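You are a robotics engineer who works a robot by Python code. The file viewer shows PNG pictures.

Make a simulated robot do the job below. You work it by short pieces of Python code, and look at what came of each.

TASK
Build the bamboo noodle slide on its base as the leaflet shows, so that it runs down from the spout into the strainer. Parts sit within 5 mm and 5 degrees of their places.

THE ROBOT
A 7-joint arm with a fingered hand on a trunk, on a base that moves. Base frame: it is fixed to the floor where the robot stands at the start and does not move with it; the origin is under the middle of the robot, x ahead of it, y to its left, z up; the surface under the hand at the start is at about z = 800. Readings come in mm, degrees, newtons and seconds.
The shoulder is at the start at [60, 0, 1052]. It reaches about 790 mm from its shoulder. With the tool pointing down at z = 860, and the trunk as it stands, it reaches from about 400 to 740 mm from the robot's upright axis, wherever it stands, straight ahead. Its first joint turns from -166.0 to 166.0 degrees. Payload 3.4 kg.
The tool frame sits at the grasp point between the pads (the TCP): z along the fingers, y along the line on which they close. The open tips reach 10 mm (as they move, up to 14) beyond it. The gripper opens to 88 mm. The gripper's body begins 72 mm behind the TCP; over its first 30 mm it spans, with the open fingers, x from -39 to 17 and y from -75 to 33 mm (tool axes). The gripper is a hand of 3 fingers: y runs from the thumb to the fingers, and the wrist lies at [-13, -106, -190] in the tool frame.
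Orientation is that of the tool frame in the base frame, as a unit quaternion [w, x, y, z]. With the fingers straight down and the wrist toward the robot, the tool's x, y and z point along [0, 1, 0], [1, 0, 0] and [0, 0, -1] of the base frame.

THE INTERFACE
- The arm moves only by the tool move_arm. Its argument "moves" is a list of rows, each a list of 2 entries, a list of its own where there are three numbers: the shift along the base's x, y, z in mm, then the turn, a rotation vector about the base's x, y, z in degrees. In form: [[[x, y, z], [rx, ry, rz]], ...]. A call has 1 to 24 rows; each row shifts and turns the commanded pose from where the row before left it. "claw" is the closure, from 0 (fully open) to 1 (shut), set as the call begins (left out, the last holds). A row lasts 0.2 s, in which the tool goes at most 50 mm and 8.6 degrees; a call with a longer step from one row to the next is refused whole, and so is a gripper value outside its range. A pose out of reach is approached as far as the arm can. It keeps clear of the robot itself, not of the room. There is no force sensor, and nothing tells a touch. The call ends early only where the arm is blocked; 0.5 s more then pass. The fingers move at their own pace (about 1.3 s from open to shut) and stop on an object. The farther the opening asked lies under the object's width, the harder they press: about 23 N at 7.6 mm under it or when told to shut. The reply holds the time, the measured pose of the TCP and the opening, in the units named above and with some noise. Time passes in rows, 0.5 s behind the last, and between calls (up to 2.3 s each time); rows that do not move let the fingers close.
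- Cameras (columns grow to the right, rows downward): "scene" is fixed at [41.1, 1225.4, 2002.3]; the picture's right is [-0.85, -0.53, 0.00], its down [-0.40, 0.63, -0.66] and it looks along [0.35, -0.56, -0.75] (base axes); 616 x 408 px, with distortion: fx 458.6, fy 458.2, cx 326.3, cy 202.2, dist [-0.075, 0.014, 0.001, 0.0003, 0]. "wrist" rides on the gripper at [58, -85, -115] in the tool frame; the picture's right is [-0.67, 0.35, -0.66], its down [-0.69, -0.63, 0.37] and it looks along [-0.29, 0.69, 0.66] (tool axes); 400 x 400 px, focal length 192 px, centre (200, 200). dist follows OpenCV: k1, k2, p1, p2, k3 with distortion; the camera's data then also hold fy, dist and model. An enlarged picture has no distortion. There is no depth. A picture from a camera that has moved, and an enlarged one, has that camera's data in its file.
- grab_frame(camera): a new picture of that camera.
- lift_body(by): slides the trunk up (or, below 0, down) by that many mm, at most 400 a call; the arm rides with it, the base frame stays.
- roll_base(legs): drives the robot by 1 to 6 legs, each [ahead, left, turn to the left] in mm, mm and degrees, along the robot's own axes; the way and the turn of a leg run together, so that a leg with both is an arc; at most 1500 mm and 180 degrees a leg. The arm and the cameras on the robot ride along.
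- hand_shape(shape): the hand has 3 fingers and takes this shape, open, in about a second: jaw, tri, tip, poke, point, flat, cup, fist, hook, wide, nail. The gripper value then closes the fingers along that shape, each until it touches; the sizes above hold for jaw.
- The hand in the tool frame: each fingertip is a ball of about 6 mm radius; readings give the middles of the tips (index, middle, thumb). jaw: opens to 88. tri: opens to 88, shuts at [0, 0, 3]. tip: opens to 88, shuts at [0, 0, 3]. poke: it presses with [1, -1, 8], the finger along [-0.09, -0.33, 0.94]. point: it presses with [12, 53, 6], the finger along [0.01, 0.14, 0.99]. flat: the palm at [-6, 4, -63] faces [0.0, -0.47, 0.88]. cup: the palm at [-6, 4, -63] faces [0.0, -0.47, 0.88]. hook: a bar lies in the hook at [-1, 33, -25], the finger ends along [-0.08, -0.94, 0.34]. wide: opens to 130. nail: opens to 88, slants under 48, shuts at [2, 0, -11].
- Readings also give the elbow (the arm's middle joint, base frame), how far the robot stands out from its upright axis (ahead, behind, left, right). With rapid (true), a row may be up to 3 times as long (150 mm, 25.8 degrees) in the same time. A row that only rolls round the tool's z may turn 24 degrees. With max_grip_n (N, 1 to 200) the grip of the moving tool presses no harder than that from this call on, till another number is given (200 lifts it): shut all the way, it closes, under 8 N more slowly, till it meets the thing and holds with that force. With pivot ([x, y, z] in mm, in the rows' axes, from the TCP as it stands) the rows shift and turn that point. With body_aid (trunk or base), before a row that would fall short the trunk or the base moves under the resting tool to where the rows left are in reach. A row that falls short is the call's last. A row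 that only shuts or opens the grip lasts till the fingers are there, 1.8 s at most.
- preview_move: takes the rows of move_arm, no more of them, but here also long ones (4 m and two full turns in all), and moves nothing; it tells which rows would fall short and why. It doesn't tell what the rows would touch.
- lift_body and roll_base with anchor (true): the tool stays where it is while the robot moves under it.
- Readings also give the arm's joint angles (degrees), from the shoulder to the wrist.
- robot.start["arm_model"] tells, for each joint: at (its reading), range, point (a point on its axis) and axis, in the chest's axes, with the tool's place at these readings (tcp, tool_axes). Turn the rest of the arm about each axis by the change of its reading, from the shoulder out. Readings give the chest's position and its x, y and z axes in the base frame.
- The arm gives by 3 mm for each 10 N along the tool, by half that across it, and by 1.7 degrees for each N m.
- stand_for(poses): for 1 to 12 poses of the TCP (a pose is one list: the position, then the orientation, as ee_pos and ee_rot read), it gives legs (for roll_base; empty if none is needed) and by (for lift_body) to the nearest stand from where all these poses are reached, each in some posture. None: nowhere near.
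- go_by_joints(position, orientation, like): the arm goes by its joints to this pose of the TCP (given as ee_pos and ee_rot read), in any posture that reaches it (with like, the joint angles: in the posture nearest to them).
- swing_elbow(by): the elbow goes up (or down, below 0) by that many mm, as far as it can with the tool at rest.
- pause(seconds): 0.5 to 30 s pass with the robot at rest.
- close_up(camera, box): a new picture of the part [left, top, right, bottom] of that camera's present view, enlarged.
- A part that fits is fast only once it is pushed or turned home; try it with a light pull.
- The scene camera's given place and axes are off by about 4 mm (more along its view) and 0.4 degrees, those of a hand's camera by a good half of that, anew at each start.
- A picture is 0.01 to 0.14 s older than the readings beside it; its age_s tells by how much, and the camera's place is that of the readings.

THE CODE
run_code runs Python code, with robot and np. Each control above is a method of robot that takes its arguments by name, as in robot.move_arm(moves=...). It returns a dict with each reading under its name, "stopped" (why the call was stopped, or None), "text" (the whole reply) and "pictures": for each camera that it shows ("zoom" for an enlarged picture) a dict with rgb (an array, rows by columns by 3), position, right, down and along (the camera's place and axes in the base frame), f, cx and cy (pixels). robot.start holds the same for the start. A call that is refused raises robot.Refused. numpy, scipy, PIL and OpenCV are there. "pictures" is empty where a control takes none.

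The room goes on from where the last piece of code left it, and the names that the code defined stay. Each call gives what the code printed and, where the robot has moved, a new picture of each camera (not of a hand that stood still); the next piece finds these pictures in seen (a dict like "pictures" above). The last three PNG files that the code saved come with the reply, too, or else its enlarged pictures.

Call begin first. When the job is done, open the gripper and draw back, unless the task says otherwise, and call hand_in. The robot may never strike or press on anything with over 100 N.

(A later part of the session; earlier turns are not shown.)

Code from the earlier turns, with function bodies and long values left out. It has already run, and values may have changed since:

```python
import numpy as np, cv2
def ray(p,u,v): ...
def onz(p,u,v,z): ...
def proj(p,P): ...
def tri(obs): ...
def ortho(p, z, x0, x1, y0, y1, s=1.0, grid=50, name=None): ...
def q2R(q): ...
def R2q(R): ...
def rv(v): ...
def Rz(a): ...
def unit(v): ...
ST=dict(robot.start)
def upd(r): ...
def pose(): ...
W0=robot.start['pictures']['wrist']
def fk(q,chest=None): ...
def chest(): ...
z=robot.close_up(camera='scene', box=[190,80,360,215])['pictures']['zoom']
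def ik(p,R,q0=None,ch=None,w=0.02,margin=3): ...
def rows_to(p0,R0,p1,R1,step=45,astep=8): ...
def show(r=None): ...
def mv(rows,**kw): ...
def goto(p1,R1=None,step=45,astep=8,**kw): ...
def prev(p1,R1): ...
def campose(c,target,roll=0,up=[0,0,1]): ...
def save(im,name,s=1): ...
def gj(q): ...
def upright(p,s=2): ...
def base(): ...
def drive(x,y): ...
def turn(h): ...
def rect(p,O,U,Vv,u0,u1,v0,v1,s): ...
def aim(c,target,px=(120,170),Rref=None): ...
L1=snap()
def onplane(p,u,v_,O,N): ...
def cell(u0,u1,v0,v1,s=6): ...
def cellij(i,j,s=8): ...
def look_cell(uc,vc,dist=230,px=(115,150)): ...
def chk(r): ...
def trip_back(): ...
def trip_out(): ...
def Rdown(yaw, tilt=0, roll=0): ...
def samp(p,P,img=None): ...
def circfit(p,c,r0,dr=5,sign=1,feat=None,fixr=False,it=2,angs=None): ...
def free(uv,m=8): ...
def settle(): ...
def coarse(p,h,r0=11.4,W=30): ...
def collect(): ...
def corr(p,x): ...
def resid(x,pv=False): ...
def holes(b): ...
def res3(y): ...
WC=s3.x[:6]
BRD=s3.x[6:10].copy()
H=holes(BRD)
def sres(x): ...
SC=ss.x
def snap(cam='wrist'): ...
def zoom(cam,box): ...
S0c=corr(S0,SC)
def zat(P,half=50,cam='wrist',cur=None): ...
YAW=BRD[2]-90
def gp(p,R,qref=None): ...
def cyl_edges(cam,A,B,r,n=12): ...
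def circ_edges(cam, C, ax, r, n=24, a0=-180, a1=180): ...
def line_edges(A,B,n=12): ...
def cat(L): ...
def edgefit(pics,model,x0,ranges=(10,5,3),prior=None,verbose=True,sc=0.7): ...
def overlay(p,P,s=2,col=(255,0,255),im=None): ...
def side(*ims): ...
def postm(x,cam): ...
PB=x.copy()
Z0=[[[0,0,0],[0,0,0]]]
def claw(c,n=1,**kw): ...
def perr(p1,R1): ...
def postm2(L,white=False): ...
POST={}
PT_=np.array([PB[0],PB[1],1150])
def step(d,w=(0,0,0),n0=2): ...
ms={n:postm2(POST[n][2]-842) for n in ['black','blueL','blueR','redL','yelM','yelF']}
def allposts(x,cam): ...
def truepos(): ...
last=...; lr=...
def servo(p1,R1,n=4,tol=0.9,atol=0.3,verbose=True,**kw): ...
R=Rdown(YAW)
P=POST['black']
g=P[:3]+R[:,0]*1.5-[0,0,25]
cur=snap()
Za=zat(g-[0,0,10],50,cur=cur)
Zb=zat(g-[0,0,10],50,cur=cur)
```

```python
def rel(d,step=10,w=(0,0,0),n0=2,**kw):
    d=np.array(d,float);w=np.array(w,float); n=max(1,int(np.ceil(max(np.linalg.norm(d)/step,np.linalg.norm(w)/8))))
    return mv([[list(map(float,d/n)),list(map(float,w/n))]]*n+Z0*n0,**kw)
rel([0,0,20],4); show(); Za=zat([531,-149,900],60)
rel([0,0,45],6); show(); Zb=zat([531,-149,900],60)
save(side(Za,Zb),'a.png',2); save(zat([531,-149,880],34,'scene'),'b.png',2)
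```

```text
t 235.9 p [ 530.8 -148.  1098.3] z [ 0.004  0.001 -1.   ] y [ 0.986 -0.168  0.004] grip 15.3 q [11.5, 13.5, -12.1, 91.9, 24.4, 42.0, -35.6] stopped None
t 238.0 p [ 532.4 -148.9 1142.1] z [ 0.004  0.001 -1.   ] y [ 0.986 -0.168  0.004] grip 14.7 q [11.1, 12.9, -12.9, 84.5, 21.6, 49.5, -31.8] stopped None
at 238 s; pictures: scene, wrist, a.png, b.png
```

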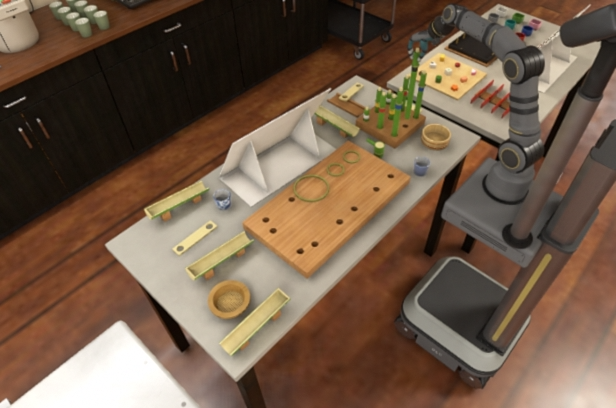

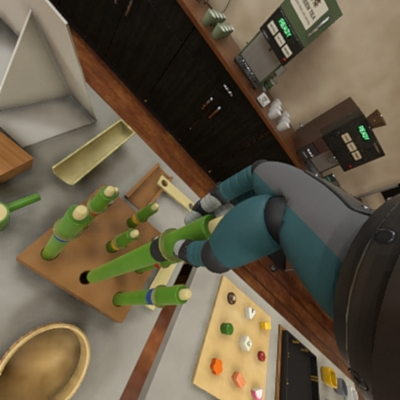

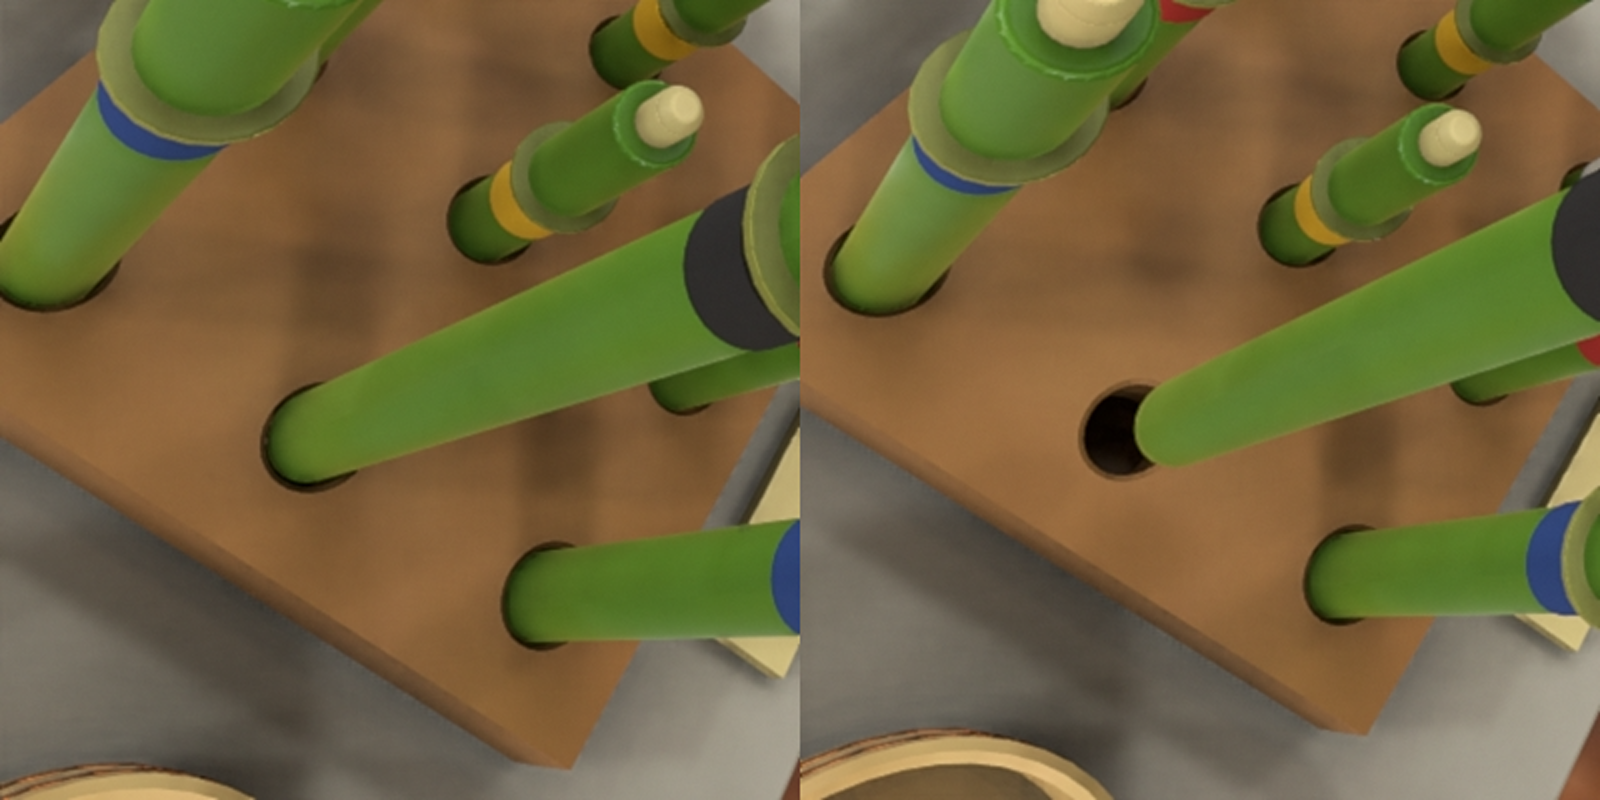

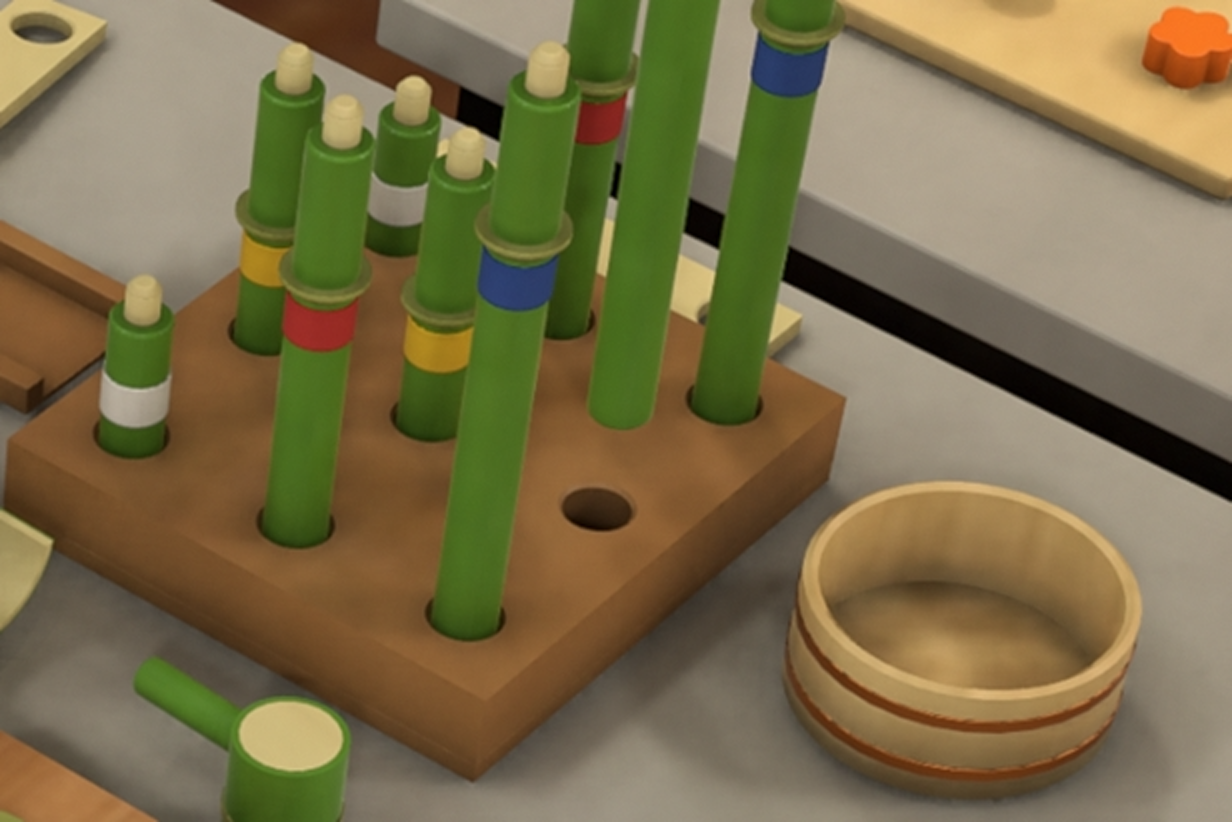

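```python
EU=Rz(YAW)[:,0];EV=Rz(YAW)[:,1]
rel([0,0,15]); p,R=pose()
goto([452,-120,p[2]],step=25); goto([H[0,0],H[0,1],p[2]],step=25)
servo([H[0,0]+0.3,H[0,1]+1.5,1132],Rdown(YAW),step=10); settle()
def holem(idx,r=11.23):
    def m(x,cam): return cat([circ_edges(cam,H[i]+[x[0],x[1],0],[0,0,1],r,36) for i in idx])
    return m
def shift(p,d):
    q=dict(p); q['position']=p['position']-np.r_[d[0],d[1],0 if len(d)<3 else d[2]]; return q
cur=snap(); p,R=pose()
Za=zat(H[0]+[0,20,20],45,cur=cur); Zb=zat(p+[0,0,-40],60,cur=cur); Zc=zat(H[0]+[0,0,40],34,'scene')
da=edgefit([Za],holem([0,1]),[0,0],ranges=(6,3,2)); dc=edgefit([Zc],holem([0,1]),[0,0],ranges=(6,3,2))
Za=shift(Za,da);Zb=shift(Zb,da);Zc=shift(Zc,dc)
def heldm(x,cam):
    B=x[:3]; ax=unit([x[3]/1000,x[4]/1000,1]); L=x[5]; S=B+ax*L
    o=[cyl_edges(cam,B+ax*4,S-ax*78,11,24),circ_edges(cam,B+ax*1,ax,11,16,-80,80)]
    if cam['f']<2000: o+=[circ_edges(cam,S-ax*52,ax,14.6,12,-90,60),circ_edges(cam,S,ax,10.8,8,-40,40)]
    return cat(o)
x=edgefit([Za,Zb,Zc],heldm,np.r_[p[0]-.3,p[1]-1.5,p[2]+25-293,0,0,293],ranges=(14,8,4,2)); show()
save(side(overlay(Za,np.vstack([heldm(x,Za)[0],holem([0,1])([0,0],Za)[0]])),overlay(Zb,heldm(x,Zb)[0])),'a.png'); save(overlay(Zc,np.vstack([heldm(x,Zc)[0],holem([0,1])([0,0],Zc)[0]])),'b.png')
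```

```text
servo err [-0.21 -1.54  0.6 ] [ 0.06 -0.25 -0.3 ]
fit [ 0.19 -0.15] med 0.25 inl 0.79
fit [-0.19 -0.04] med 0.24 inl 1.00
fit [446.7  132.12 867.13  27.07  -4.29 286.39] med 0.45 inl 0.64
t 246.5 p [ 453.   135.8 1131.3] z [-0.003 -0.003 -1.   ] y [ 0.987 -0.162 -0.003] grip 14.7 q [5.1, -17.1, 24.8, 116.6, -7.4, 44.6, 24.3] stopped None
at 247 s; pictures: scene, wrist, a.png, b.png
```

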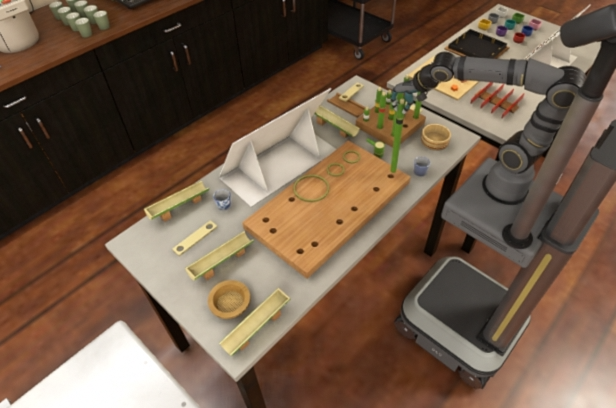

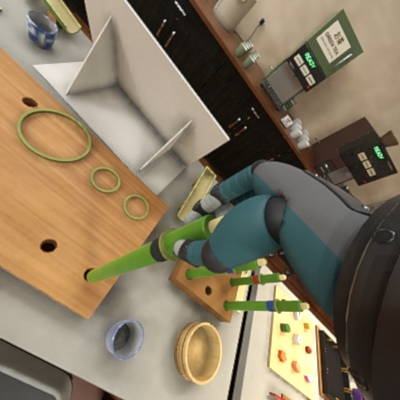

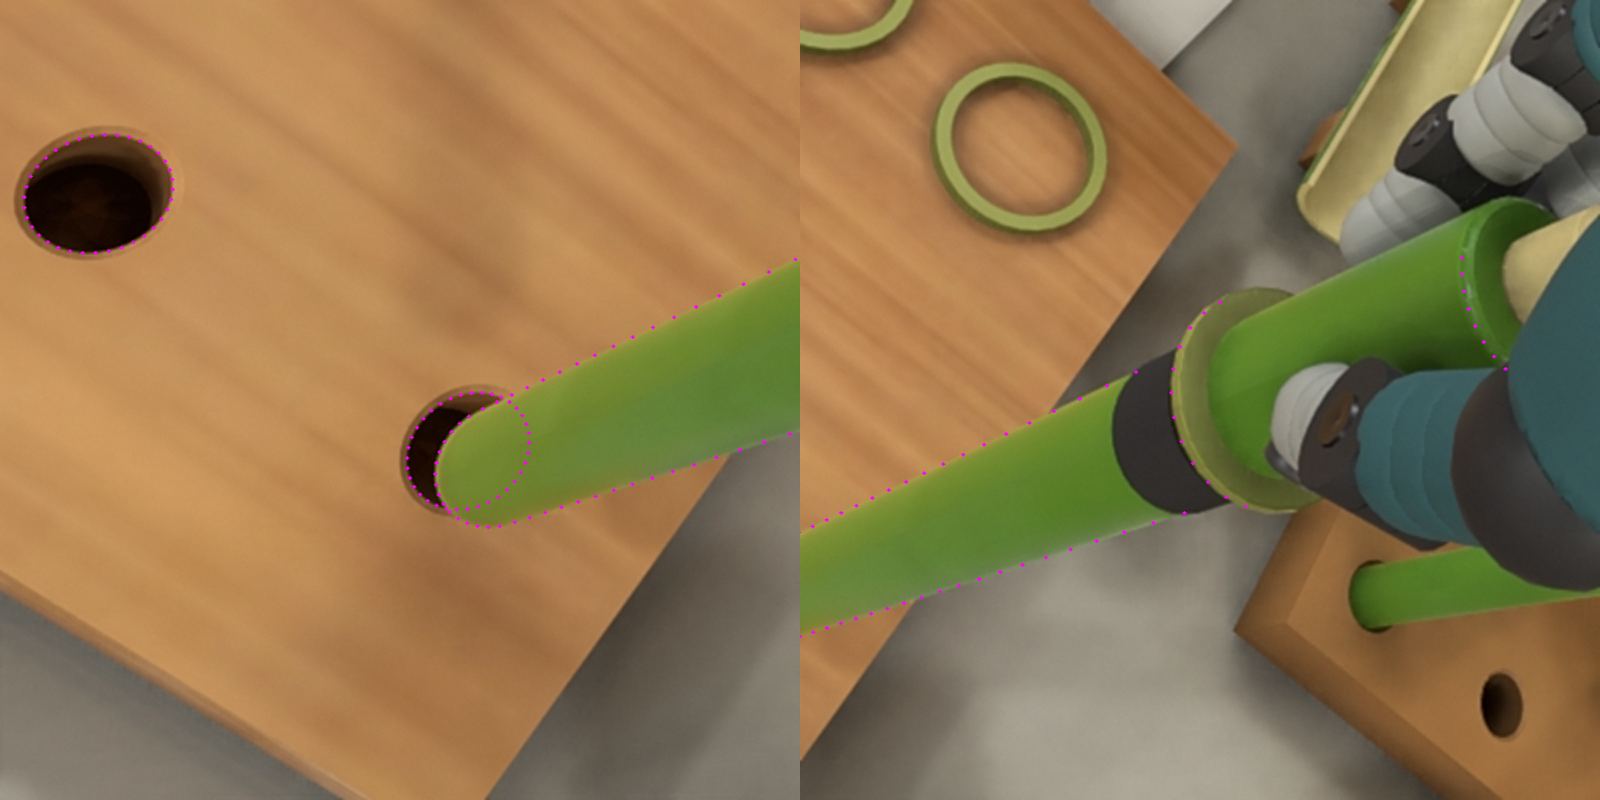

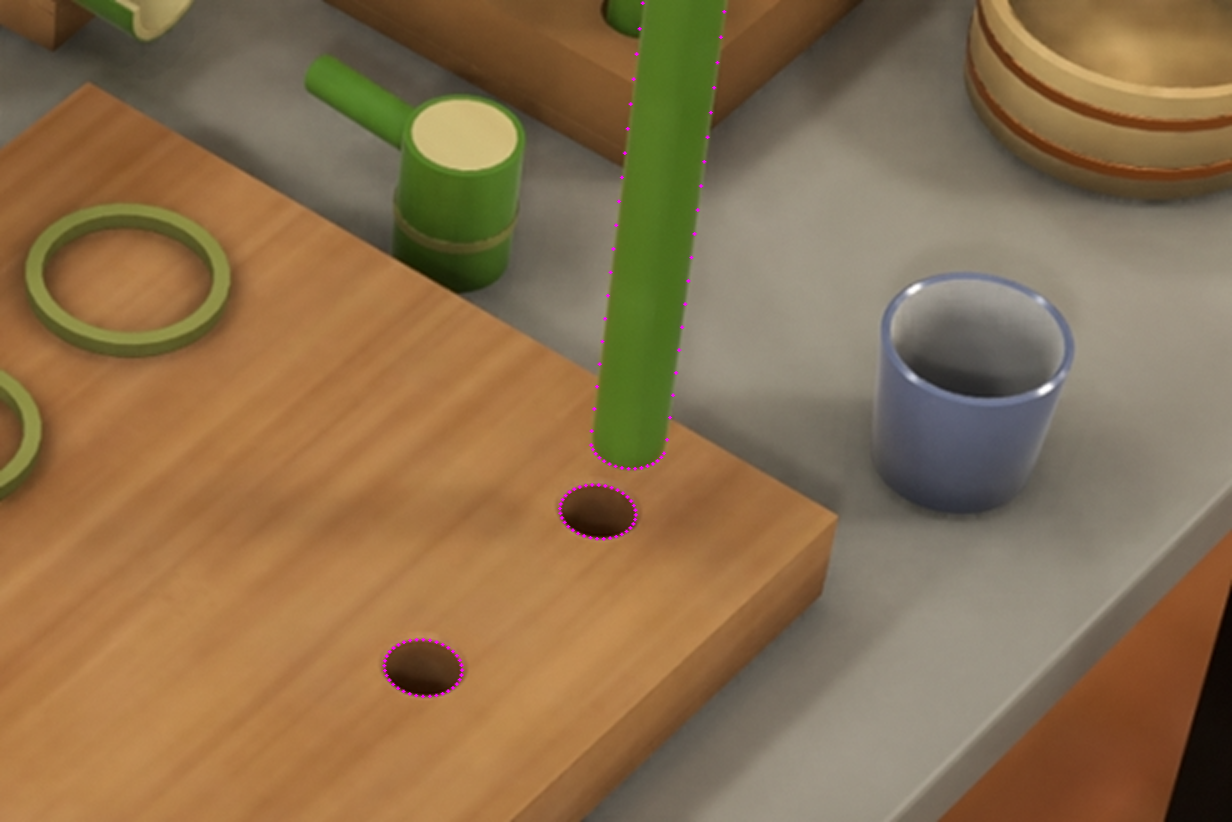

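```python
def heldm_r(x,cam):
    B=x[:3]; ax=unit([x[3]/1000,x[4]/1000,1]); L=x[5]; S=B+ax*L; r=x[6]
    o=[cyl_edges(cam,B+ax*4,S-ax*78,r,24),circ_edges(cam,B+ax*1,ax,r,16,-80,80)]
    if cam['f']<2000: o+=[circ_edges(cam,S-ax*52*r/11,ax,14.6*r/11,12,-90,60),circ_edges(cam,S,ax,r-.2,8,-40,40)]
    return cat(o)
Zd=shift(zat(p+[0,0,-80],34,'scene'),dc)
x2=edgefit([Za,Zb,Zc,Zd],heldm_r,np.r_[x,11],ranges=(4,3,2))
xs=edgefit([Zc],lambda y,cam:heldm_r(np.r_[y[0],x2[1],y[1],y[2],x2[4:6],y[3]],cam),[x2[0],x2[2],x2[3],11],ranges=(4,3,2))
ax=unit([x2[3]/1000,x2[4]/1000,1]); G=x2[:3]+ax*(p[2]-3-x2[2]); print(R.T@(G-(p-np.r_[da,0])))
```

```text
fit [446.51 132.25 866.99  27.36  -4.24 286.34  10.76] med 0.28 inl 0.60
fit [446.64 866.75  25.63  10.57] med 0.20 inl 0.78
[-4.594  1.623  3.11 ]
at 247 s; pictures: 454_zoom.png
```

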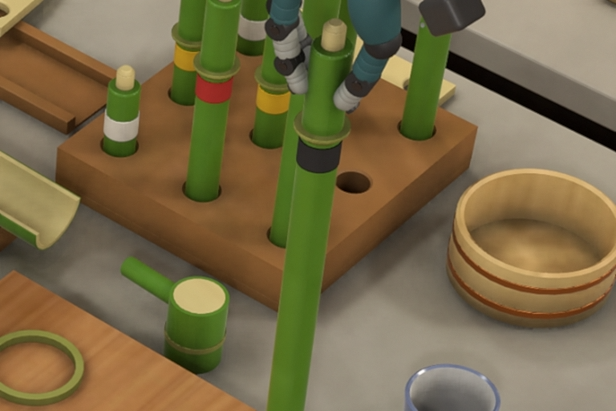

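```python
def measure_post(i,L,gz,Bt=None,white=False,nb=None,scene=True,fixL=True,pic=True,ranges=(14,8,4,2)):
    """returns foot B, axis (world, hole-referenced), and tool pose in the same reference"""
    p,R=pose(); cur=snap()
    Bg=p+R@(np.array([-2.3,-.3,L-gz]) if Bt is None else Bt)
    idx=[i]+([] if nb is None else nb)
    d=np.linalg.norm(H[i]-cur['position'])
    Za=zat((H[i]+Bg)/2 if nb is None else (H[i]+Bg+H[nb[0]])/3,float(np.clip(45*420/d,40,90)),cur=cur); Zb=zat(p+[0,0,-40 if not white else -20],60,cur=cur)
    da=edgefit([Za],holem(idx),[0,0],ranges=(5,3,2),verbose=False,prior=[1,1]); qa=edgefit.q
    Za=shift(Za,da);Zb=shift(Zb,da); pics=[Za,Zb]; dc=[0,0]
    if scene:
        Zc=zat(H[i]+[0,0,40],34,'scene'); dc=edgefit([Zc],holem(idx),[0,0],ranges=(4,2),verbose=False,prior=[.5,.5]); Zc=shift(Zc,dc); pics.append(Zc)
    p=p-np.r_[da,0]
    def geo(x):
        G=p+R@np.array([x[3],x[4],3.]); B=x[:3]; ax=unit(G-B); return B,ax,B+ax*x[5]
    def m(x,cam):
        B,ax,S=geo(x); w=cam['f']<2000; r=x[6] if w else x[7]
        o=[cyl_edges(cam,B+ax*4,S-ax*(78 if not white else 40),r,24),circ_edges(cam,B+ax*1,ax,r,16,-80,80)]
        if w:
            o+=[circ_edges(cam,S,ax,r-.2,8,-40,40)]
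            if not white: o+=[circ_edges(cam,S-ax*50,ax,14.0,12,-90,60)]
        return cat(o)
    x=edgefit(pics,m,np.r_[Bg,-2.3,-.3,L,10.55,10.55],ranges=ranges,prior=[20,20,10,.3,.3,0.3 if fixL else 10,.15,.15],verbose=False)
    B,ax,S=geo(x)
    print('holes',np.round(da,2),np.round(dc,2),'foot-hole',(B-H[i]).round(2),'tilt mrad',(ax[:2]*1000).round(1),'G',x[3:5].round(1),'L %.1f'%x[5],'r',x[6:].round(2),'shoulder z_tool %.1f'%(R.T@(S-p))[2],'q',np.round(edgefit.q,2))
    if pic:
        ims=[overlay(q,np.vstack([m(x,q)[0],holem(idx)([0,0],q)[0]]),1.3) for q in pics]
        if scene: ims[2]=ims[2][:,130:660]
        save(side(*ims),'a.png')
    return dict(B=B,ax=ax,p=p,R=R,Bt=R.T@(B-p),axt=R.T@ax,L=x[5],S=S)
def align(M,target,k=1.0,step=6):
    w=np.degrees(np.cross(M['ax'],[0,0,1.]))
    if np.linalg.norm(w)<0.2: w=w*0
    p1=target+rv(w)@(M['p']-M['B']); d=(p1-M['p'])*k
    return rel(d,step,w*k)
M=measure_post(0,287,25,nb=[1],fixL=False)
align(M,H[0]+[0,0,14]); settle()
M=measure_post(0,M['L'],25,Bt=M['Bt'],nb=[1],fixL=False)
```

```text
holes [ 0.19 -0.14] [-0.2  -0.04] foot-hole [-6.11 -0.57 30.17] tilt mrad [20.4  3.6] G [-2.8 -0.6] L 289.3 r [10.56 10.59] shoulder z_tool -24.8 q [0.3  0.59]
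holes [ 1.24 -0.34] [-0.18 -0.03] foot-hole [ 0.85  1.12 13.24] tilt mrad [-7.4 -0.8] G [-2.2 -0.1] L 291.3 r [10.56 10.54] shoulder z_tool -26.3 q [0.28 0.59]
at 248 s; pictures: scene, wrist, a.png
```

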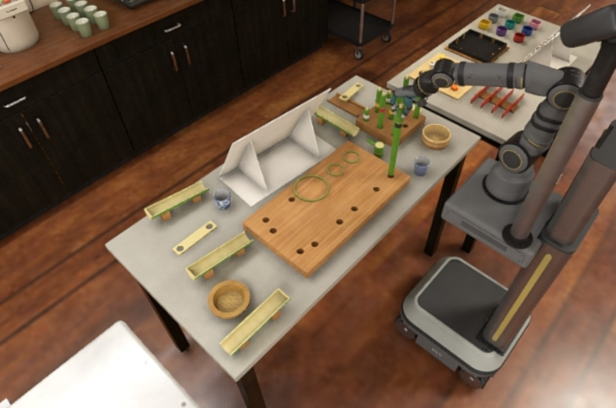

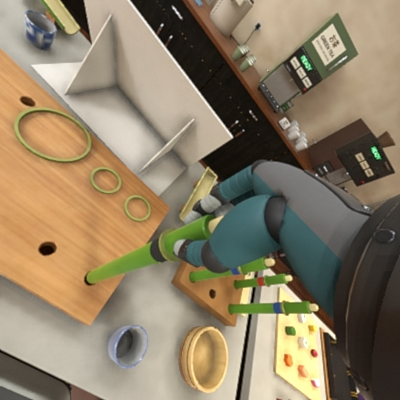

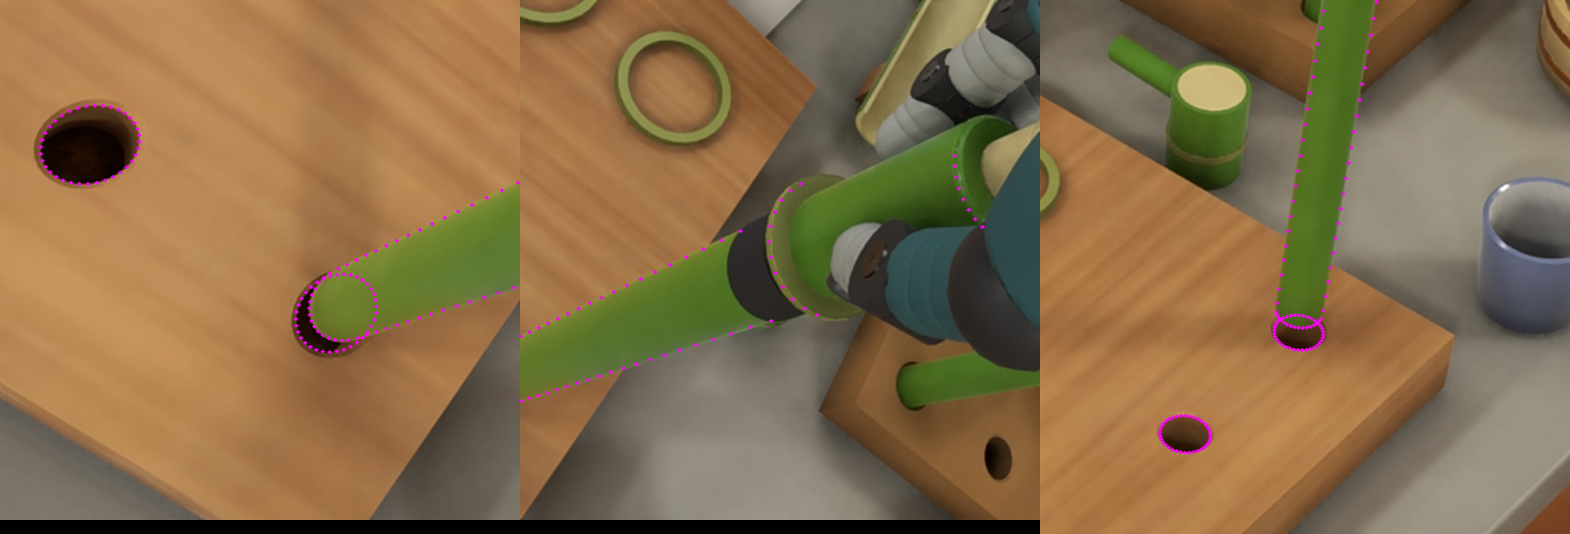

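```python
align(M,H[0]+[0,0,5],0.9); settle()
M=measure_post(0,M['L'],25,Bt=M['Bt'],nb=[1],fixL=False,ranges=(6,3,2)); show()
```

```text
holes [0.1  0.68] [-0.15 -0.06] foot-hole [0.22 0.   6.05] tilt mrad [ 4.3 -5.5] G [-2.9 -0.5] L 289.3 r [10.59 10.59] shoulder z_tool -24.4 q [0.28 0.62]
t 249.5 p [ 454.9  134.9 1107.7] z [ 0.015 -0.003 -1.   ] y [ 0.987 -0.161  0.016] grip 14.8 q [5.6, -17.0, 25.7, 121.1, -8.8, 39.0, 26.3] stopped None
at 250 s; pictures: scene, wrist, a.png
```

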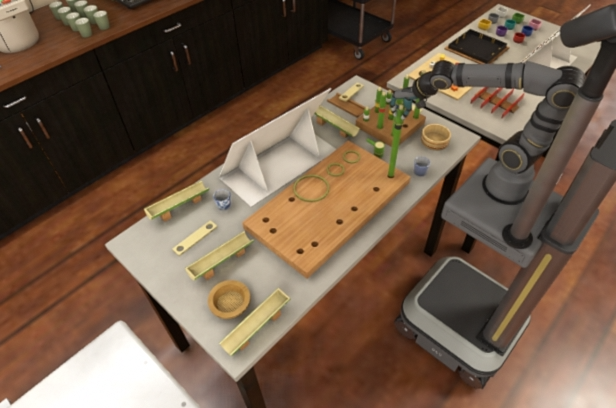

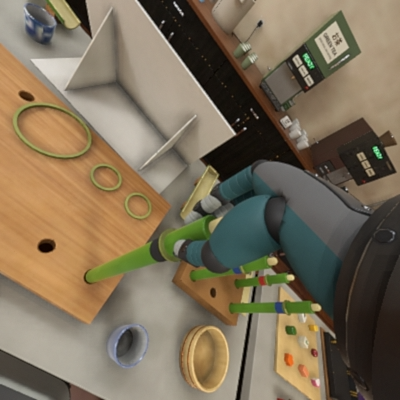

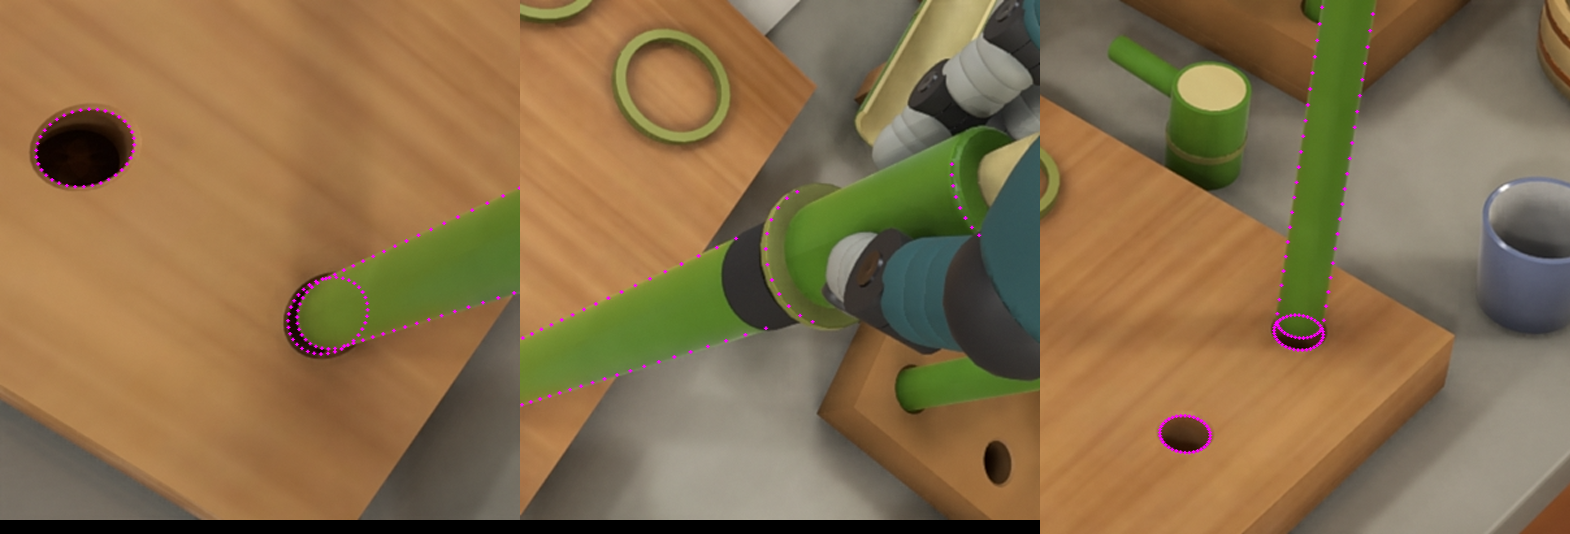

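```python
def inhand(M,white=False,pic=None):
    p,R=pose(); Zb=zat(p+[0,0,-40 if not white else -20],60)
    def m(x,cam):
        G=p+R@np.array([x[0],x[1],3.]); ax=unit([x[2]/1000,x[3]/1000,1]); S=G+ax*(x[4]+3)
        o=[cyl_edges(cam,S-ax*(min(150,M['L']-35)),S-ax*(78 if not white else 40),10.55,12),circ_edges(cam,S,ax,10.35,8,-40,40)]
        if not white:o+=[circ_edges(cam,S-ax*50,ax,14.0,12,-90,60)]
        return cat(o)
    ax0=R@M['axt']; g0=-(M['R'].T@(M['S']-M['p']))[2]
    x=edgefit([Zb],m,[-2.6,-.4,ax0[0]*1000,ax0[1]*1000,g0],ranges=(16,8,4,2),prior=[.3,.3,10,10,10],verbose=False)
    print('p',p,'in hand',x.round(1),'(was %.1f)'%g0,'foot z %.1f'%(p[2]+x[4]-M['L']),np.round(edgefit.q,2),'w',ST['grip_width'])
    if pic: save(overlay(Zb,m(x,Zb)[0]),pic)
    return x
inhand(M)
rel([0,0,-12],2); inhand(M,pic='a.png'); save(zat(H[0]+[0,0,40],34,'scene'),'b.png')
```

```text
p [ 454.9  134.9 1107.7] in hand [ -2.4  -0.5  17.7 -10.2  23.5] (was 24.4) foot z 841.9 [0.26 0.86] w 14.8
p [ 453.9  134.4 1095.5] in hand [ -2.4  -0.4  15.6 -14.7  23.5] (was 24.4) foot z 829.7 [0.51 0.86] w 14.8
at 251 s; pictures: scene, wrist, a.png, b.png
```

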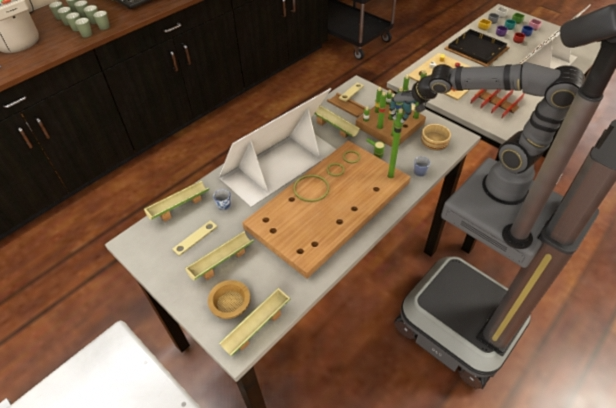

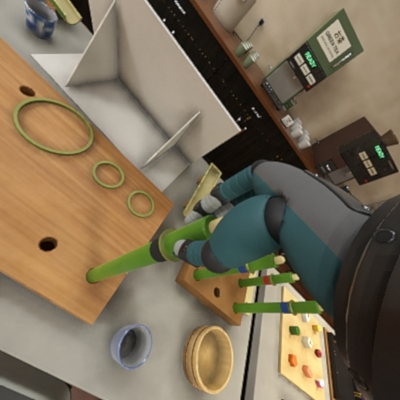

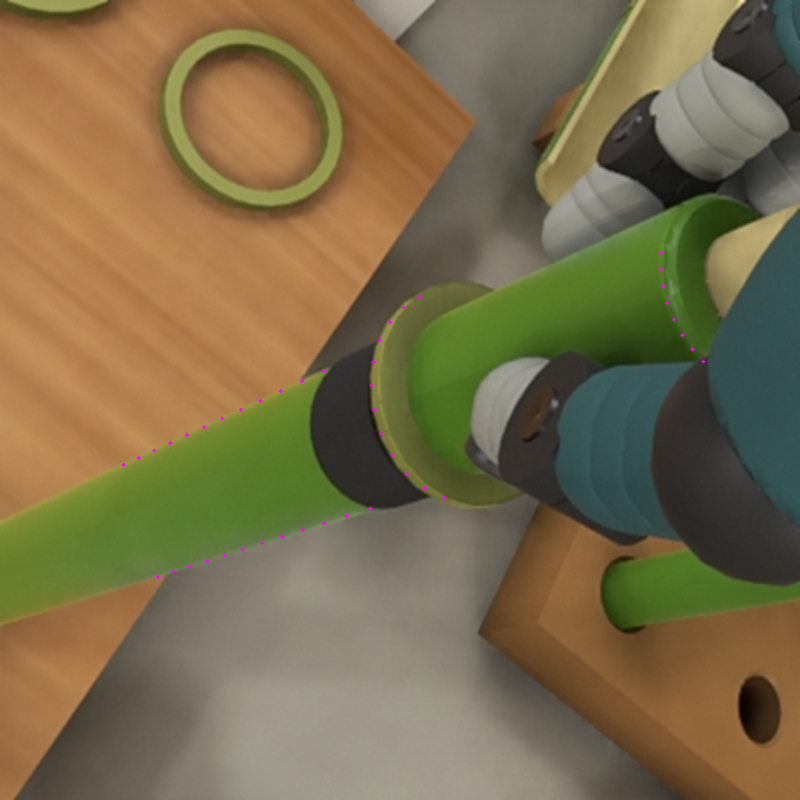

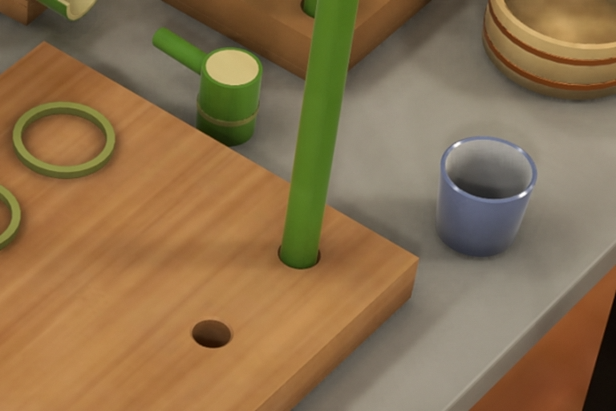

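```python
rel([0,0,-14],2.5); inhand(M)
for k in range(4):
    rel([0,0,-3],1.5); x=inhand(M)
    if x[4]>24.8: break
```

```text
p [ 454.   133.4 1082.9] in hand [ -2.3  -0.4  15.7 -15.7  24.2] (was 24.4) foot z 817.8 [0.49 0.89] w 14.8
p [ 455.6  133.5 1080. ] in hand [ -2.7  -0.8  26.6 -17.   21.5] (was 24.4) foot z 812.2 [0.43 0.86] w 14.8
p [ 454.9  133.9 1076.5] in hand [ -2.3  -0.4  22.7 -15.6  22.7] (was 24.4) foot z 809.9 [0.35 0.86] w 14.6
p [ 454.2  134.3 1075.5] in hand [ -2.2  -0.2   8.7 -12.6  26.2] (was 24.4) foot z 812.4 [0.53 0.91] w 14.6
at 256 s; pictures: scene, wrist, 485_zoom.png, 488_zoom.png, 491_zoom.png
```

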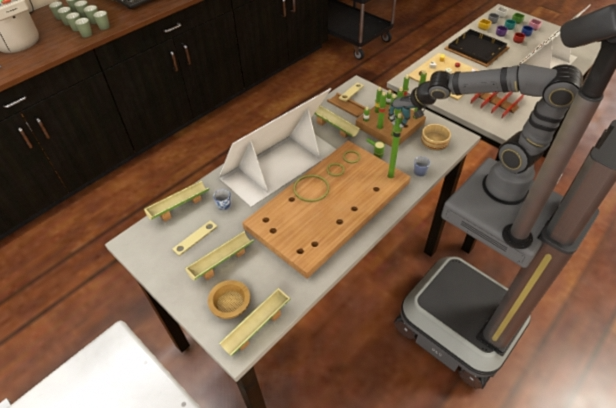

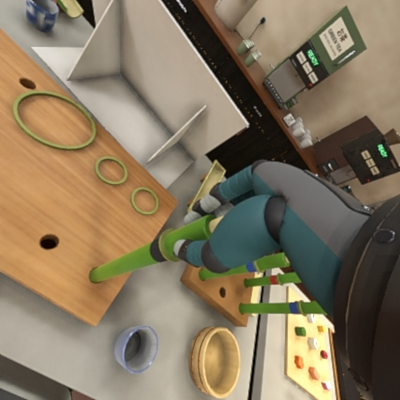

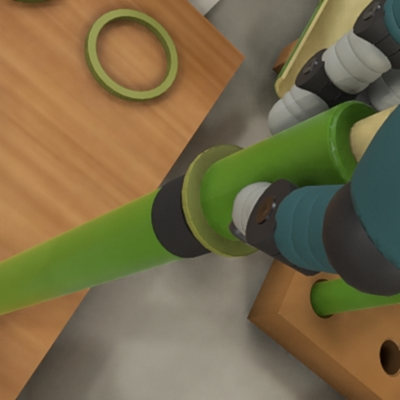

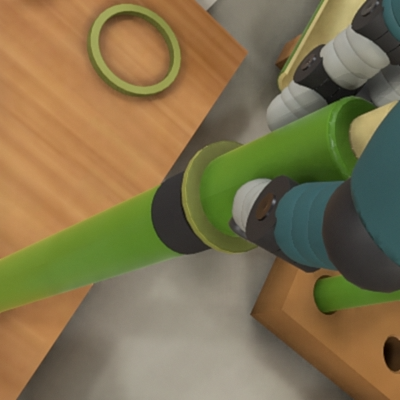

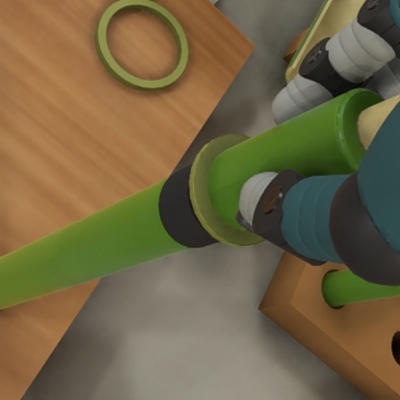

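```python
claw(0.5,2); rel([0,0,75],12); settle(); show()
def postm3(L,white=False):
    def m(x,cam):
        S=x[:3]; ax=unit([x[3]/1000,x[4]/1000,1]); o=[cyl_edges(cam,S-ax*(40 if not white else 14),S-ax*3,10.55),cyl_edges(cam,S+ax*2,S+ax*10,5.8,5),circ_edges(cam,S,ax,10.35,12,-90,90)]
        if not white: o+=[cyl_edges(cam,S-ax*L,S-ax*78,10.55,max(3,int(L-78)//10)),circ_edges(cam,S-ax*50,ax,14.0,12,-100,100)]
        else: o+=[cyl_edges(cam,S-ax*L,S-ax*38,10.55,4)]
        return cat(o)
    return m
def standing(S0_,white=False,pic='a.png',scene=True):
    S0_=np.array(S0_,float); L=S0_[2]-842; m=postm3(L,white); cur=snap()
    pics=[zat(S0_-[0,0,min(60,L/2)],65,cur=cur)]
    if scene: pics.append(zat(S0_-[0,0,min(70,L/2)],34,'scene'))
    x=edgefit(pics,m,np.r_[S0_,0,0],ranges=(8,4,2),prior=[3,3,3,10,10])
    if pic: save(side(*[overlay(q,m(x,q)[0],1.5) for q in pics]),pic)
    return x
STAND={}
STAND[0]=standing([*H[0,:2],1101])
```

```text
claw 0.5 w 43.1 [[6.3, 28.7, 4.9], [-10.6, 27.0, 2.9], [-1.0, -29.1, 3.3]] None
t 260.0 p [ 456.2  135.  1148.5] z [ 0.012  0.005 -1.   ] y [ 0.987 -0.162  0.011] grip 43.2 q [4.6, -17.4, 23.8, 114.0, -6.8, 46.4, 23.5] stopped None
fit [ 451.63  134.88 1105.61    2.29   -2.86] med 0.46 inl 0.80
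at 260 s; pictures: scene, wrist, a.png
```

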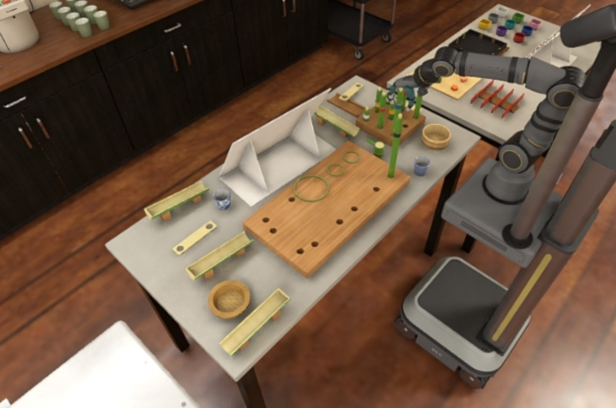

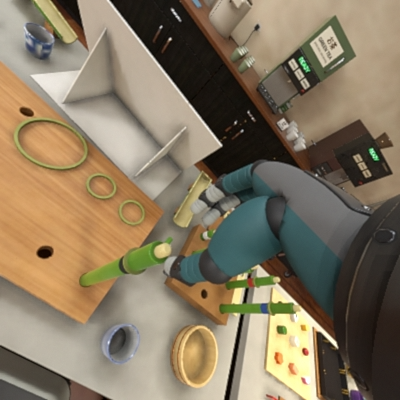

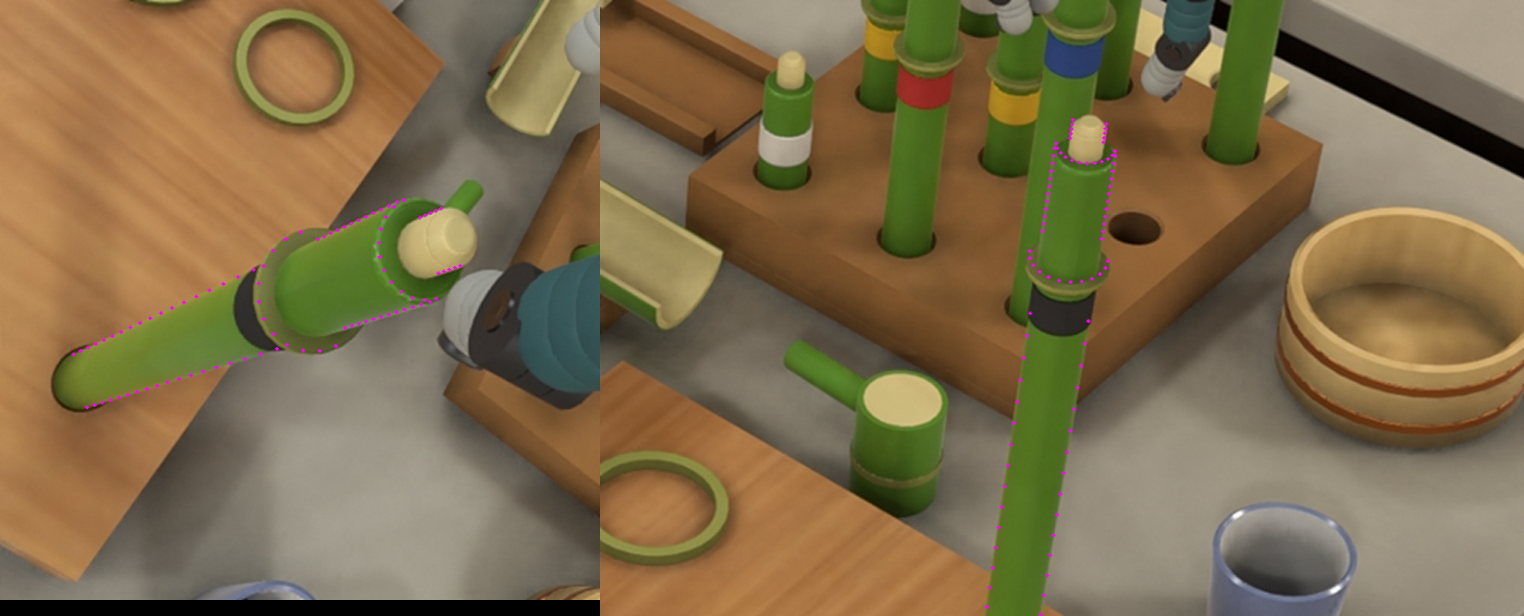

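```python
cur=snap(); zz=zat(H[1],20,cur=cur); d=edgefit([zz],holem([1]),[0,0],ranges=(8,4,2)); zz=shift(zz,d)
def botm(x,cam): return circ_edges(cam,H[1]-[0,0,x[0]],[0,0,1],11.23,20,120,240)
zb=dict(zz); zb['rgb']=np.clip(zz['rgb'].astype(float)*2.5,0,255).astype(np.uint8)
xd=edgefit([zb],botm,[26],ranges=(12,5,2)); print('bottom z',H[1,2]-xd[0])
im1=overlay(zb,botm(xd,zb)[0],1.3)
goto([400,260,1150],Rdown(YAW-30,20)); goto([400,260,1060],Rdown(YAW-30,35)); settle(); show()
cur=snap(); V1=zat([452.5,133,1070],50,cur=cur); 
save(side(im1,cv2.resize(V1['rgb'],None,fx=2,fy=2)),'a.png')
```

```text
fit [1.21 0.38] med 0.02 inl 1.00
fit [26.09] med 0.00 inl 1.00
bottom z 810.6705287702196
t 264.1 p [ 398.4  260.2 1060.7] z [ 0.441 -0.365 -0.82 ] y [ 0.635 -0.519  0.573] grip 43.2 q [-15.3, 24.9, 63.6, 119.1, -82.0, 104.0, 137.3] stopped None
at 264 s; pictures: scene, wrist, a.png
```

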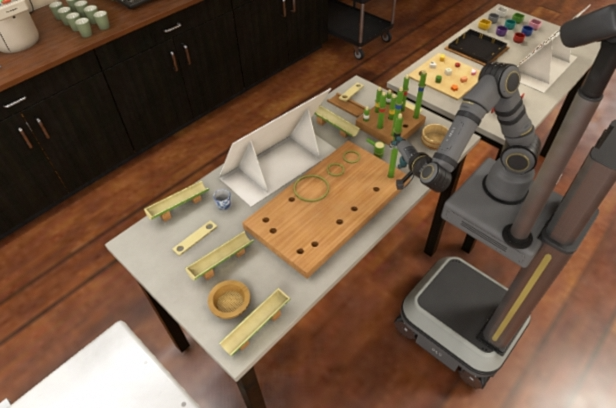

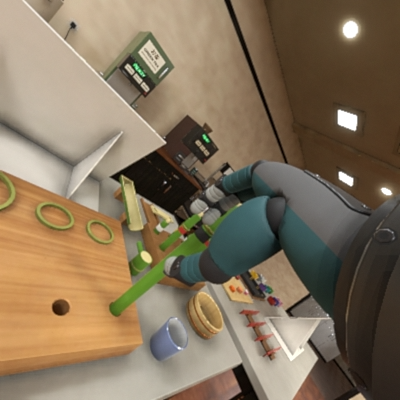

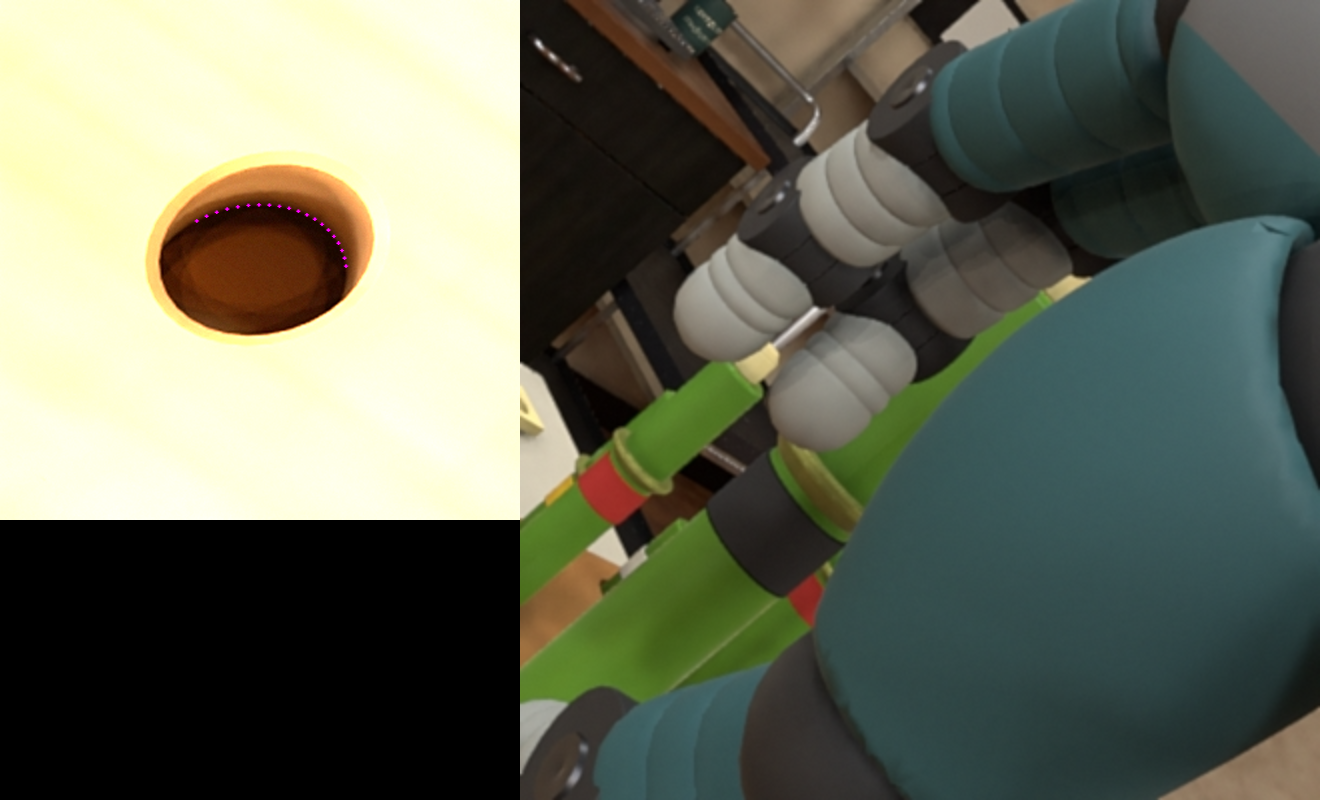

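```python
from scipy.spatial import cKDTree
def seg(a,b,r,r2=None,ds=None):
    a=np.asarray(a,float);b=np.asarray(b,float);r2=r if r2 is None else r2
    n=max(2,int(np.linalg.norm(b-a)/(ds or max(3,min(r,r2)*0.5)))+1); t=np.linspace(0,1,n)[:,None]
    return np.c_[a+t*(b-a),r+t*(r2-r)]
def handsph(w):
    y=w/2+6
    S=[seg([-13,-106,-190],[-13,-62,-131],46,42),seg([-8,-45,-108],[-4,12,-72],24,18),seg([58,-92,-122],[58,-105,-135],22)]
    for x in(5,-9):
        S+=[seg([x*1.6,22,-66],[x*1.3,max(y*0.55+22,26),-32],10,9),seg([x*1.3,max(y*0.55+22,26),-32],[x,y,3],9,6.5)]
    S+=[seg([0,-26,-72],[0,-(y*0.4+24),-34],17,11),seg([0,-(y*0.4+24),-34],[0,-y,3],10,6.5)]
    return np.vstack(S)
def armsph(q,ch=None,w=None,parts='all'):
    p,R,pts,axs=fk(q,ch or chest()); Hs=handsph(ST['grip_width'] if w is None else w)
    Hs=np.c_[Hs[:,:3]@R.T+p,Hs[:,3]]
    A=np.vstack([seg(pts[1],pts[2],65),seg(pts[2],pts[3],58),seg(pts[3]-axs[3]*25,pts[3]+axs[3]*25,55),seg(pts[3],pts[4],55),seg(pts[4],pts[5],52,45),seg(pts[5]-axs[5]*25,pts[5]+axs[5]*25,42)])
    return A,Hs
WORLD={}
def cylpts(c,z0,z1,r):
    th=np.linspace(0,2*np.pi,max(8,int(r*1.5)),endpoint=False); zs=np.linspace(z0,z1,max(2,int((z1-z0)/5)+1))
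    return np.array([[c[0]+r*np.cos(t),c[1]+r*np.sin(t),z] for z in zs for t in th])
def quadpts(O,A,B,ds=6):
    O,A,B=map(np.asarray,(O,A,B)); a=np.linspace(0,1,max(2,int(np.linalg.norm(A)/ds)+1)); b=np.linspace(0,1,max(2,int(np.linalg.norm(B)/ds)+1))
    return (O+a[:,None,None]*A+b[None,:,None]*B).reshape(-1,3)
def postpts(S):
    o=[cylpts(S,838,S[2],10.6),cylpts(S,S[2],S[2]+17,6)]
    if S[2]>910:o.append(cylpts(S,S[2]-53,S[2]-48,14.5))
    return np.vstack(o)
def bd(a,b,z=838.5): return np.r_[Rz(BRD[2])[:2,:2]@[a,b]+BRD[:2],z]
for n,(u,v_) in dict(fl=(237,380),farl=(106,244),fr=(481,134),farr=(356,75)).items(): print(n,onz(S0c,u,v_,803).round())
zc=corr(z,SC)
TLc,e=tri([(zc,478,29),(corr(W0,WC),167,47),(corr(L1,WC),176.5,7)]);BRc,e2=tri([(zc,142,296),(corr(L1,WC),56,344.5)]);print(TLc,e,BRc,e2)
print([onz(zc,*a,805).round() for a in[(142,296),(238,384),(288,341),(444,240),(495,208)]])
```

```text
fl [464. 985. 803.]
farl [1108.  875.  803.]
fr [ 263. -313.  803.]
farr [ 899. -403.  803.]
[ 742.889   74.595 1067.35 ] [1.5, 0.5, 1.9] [989.716 443.978 807.333] [0.3, 0.3]
[array([992., 443., 805.]), array([805., 491., 805.]), array([797., 407., 805.]), array([736., 163., 805.]), array([713.,  77., 805.])]
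at 264 s; pictures: none, as the robot has not moved
```

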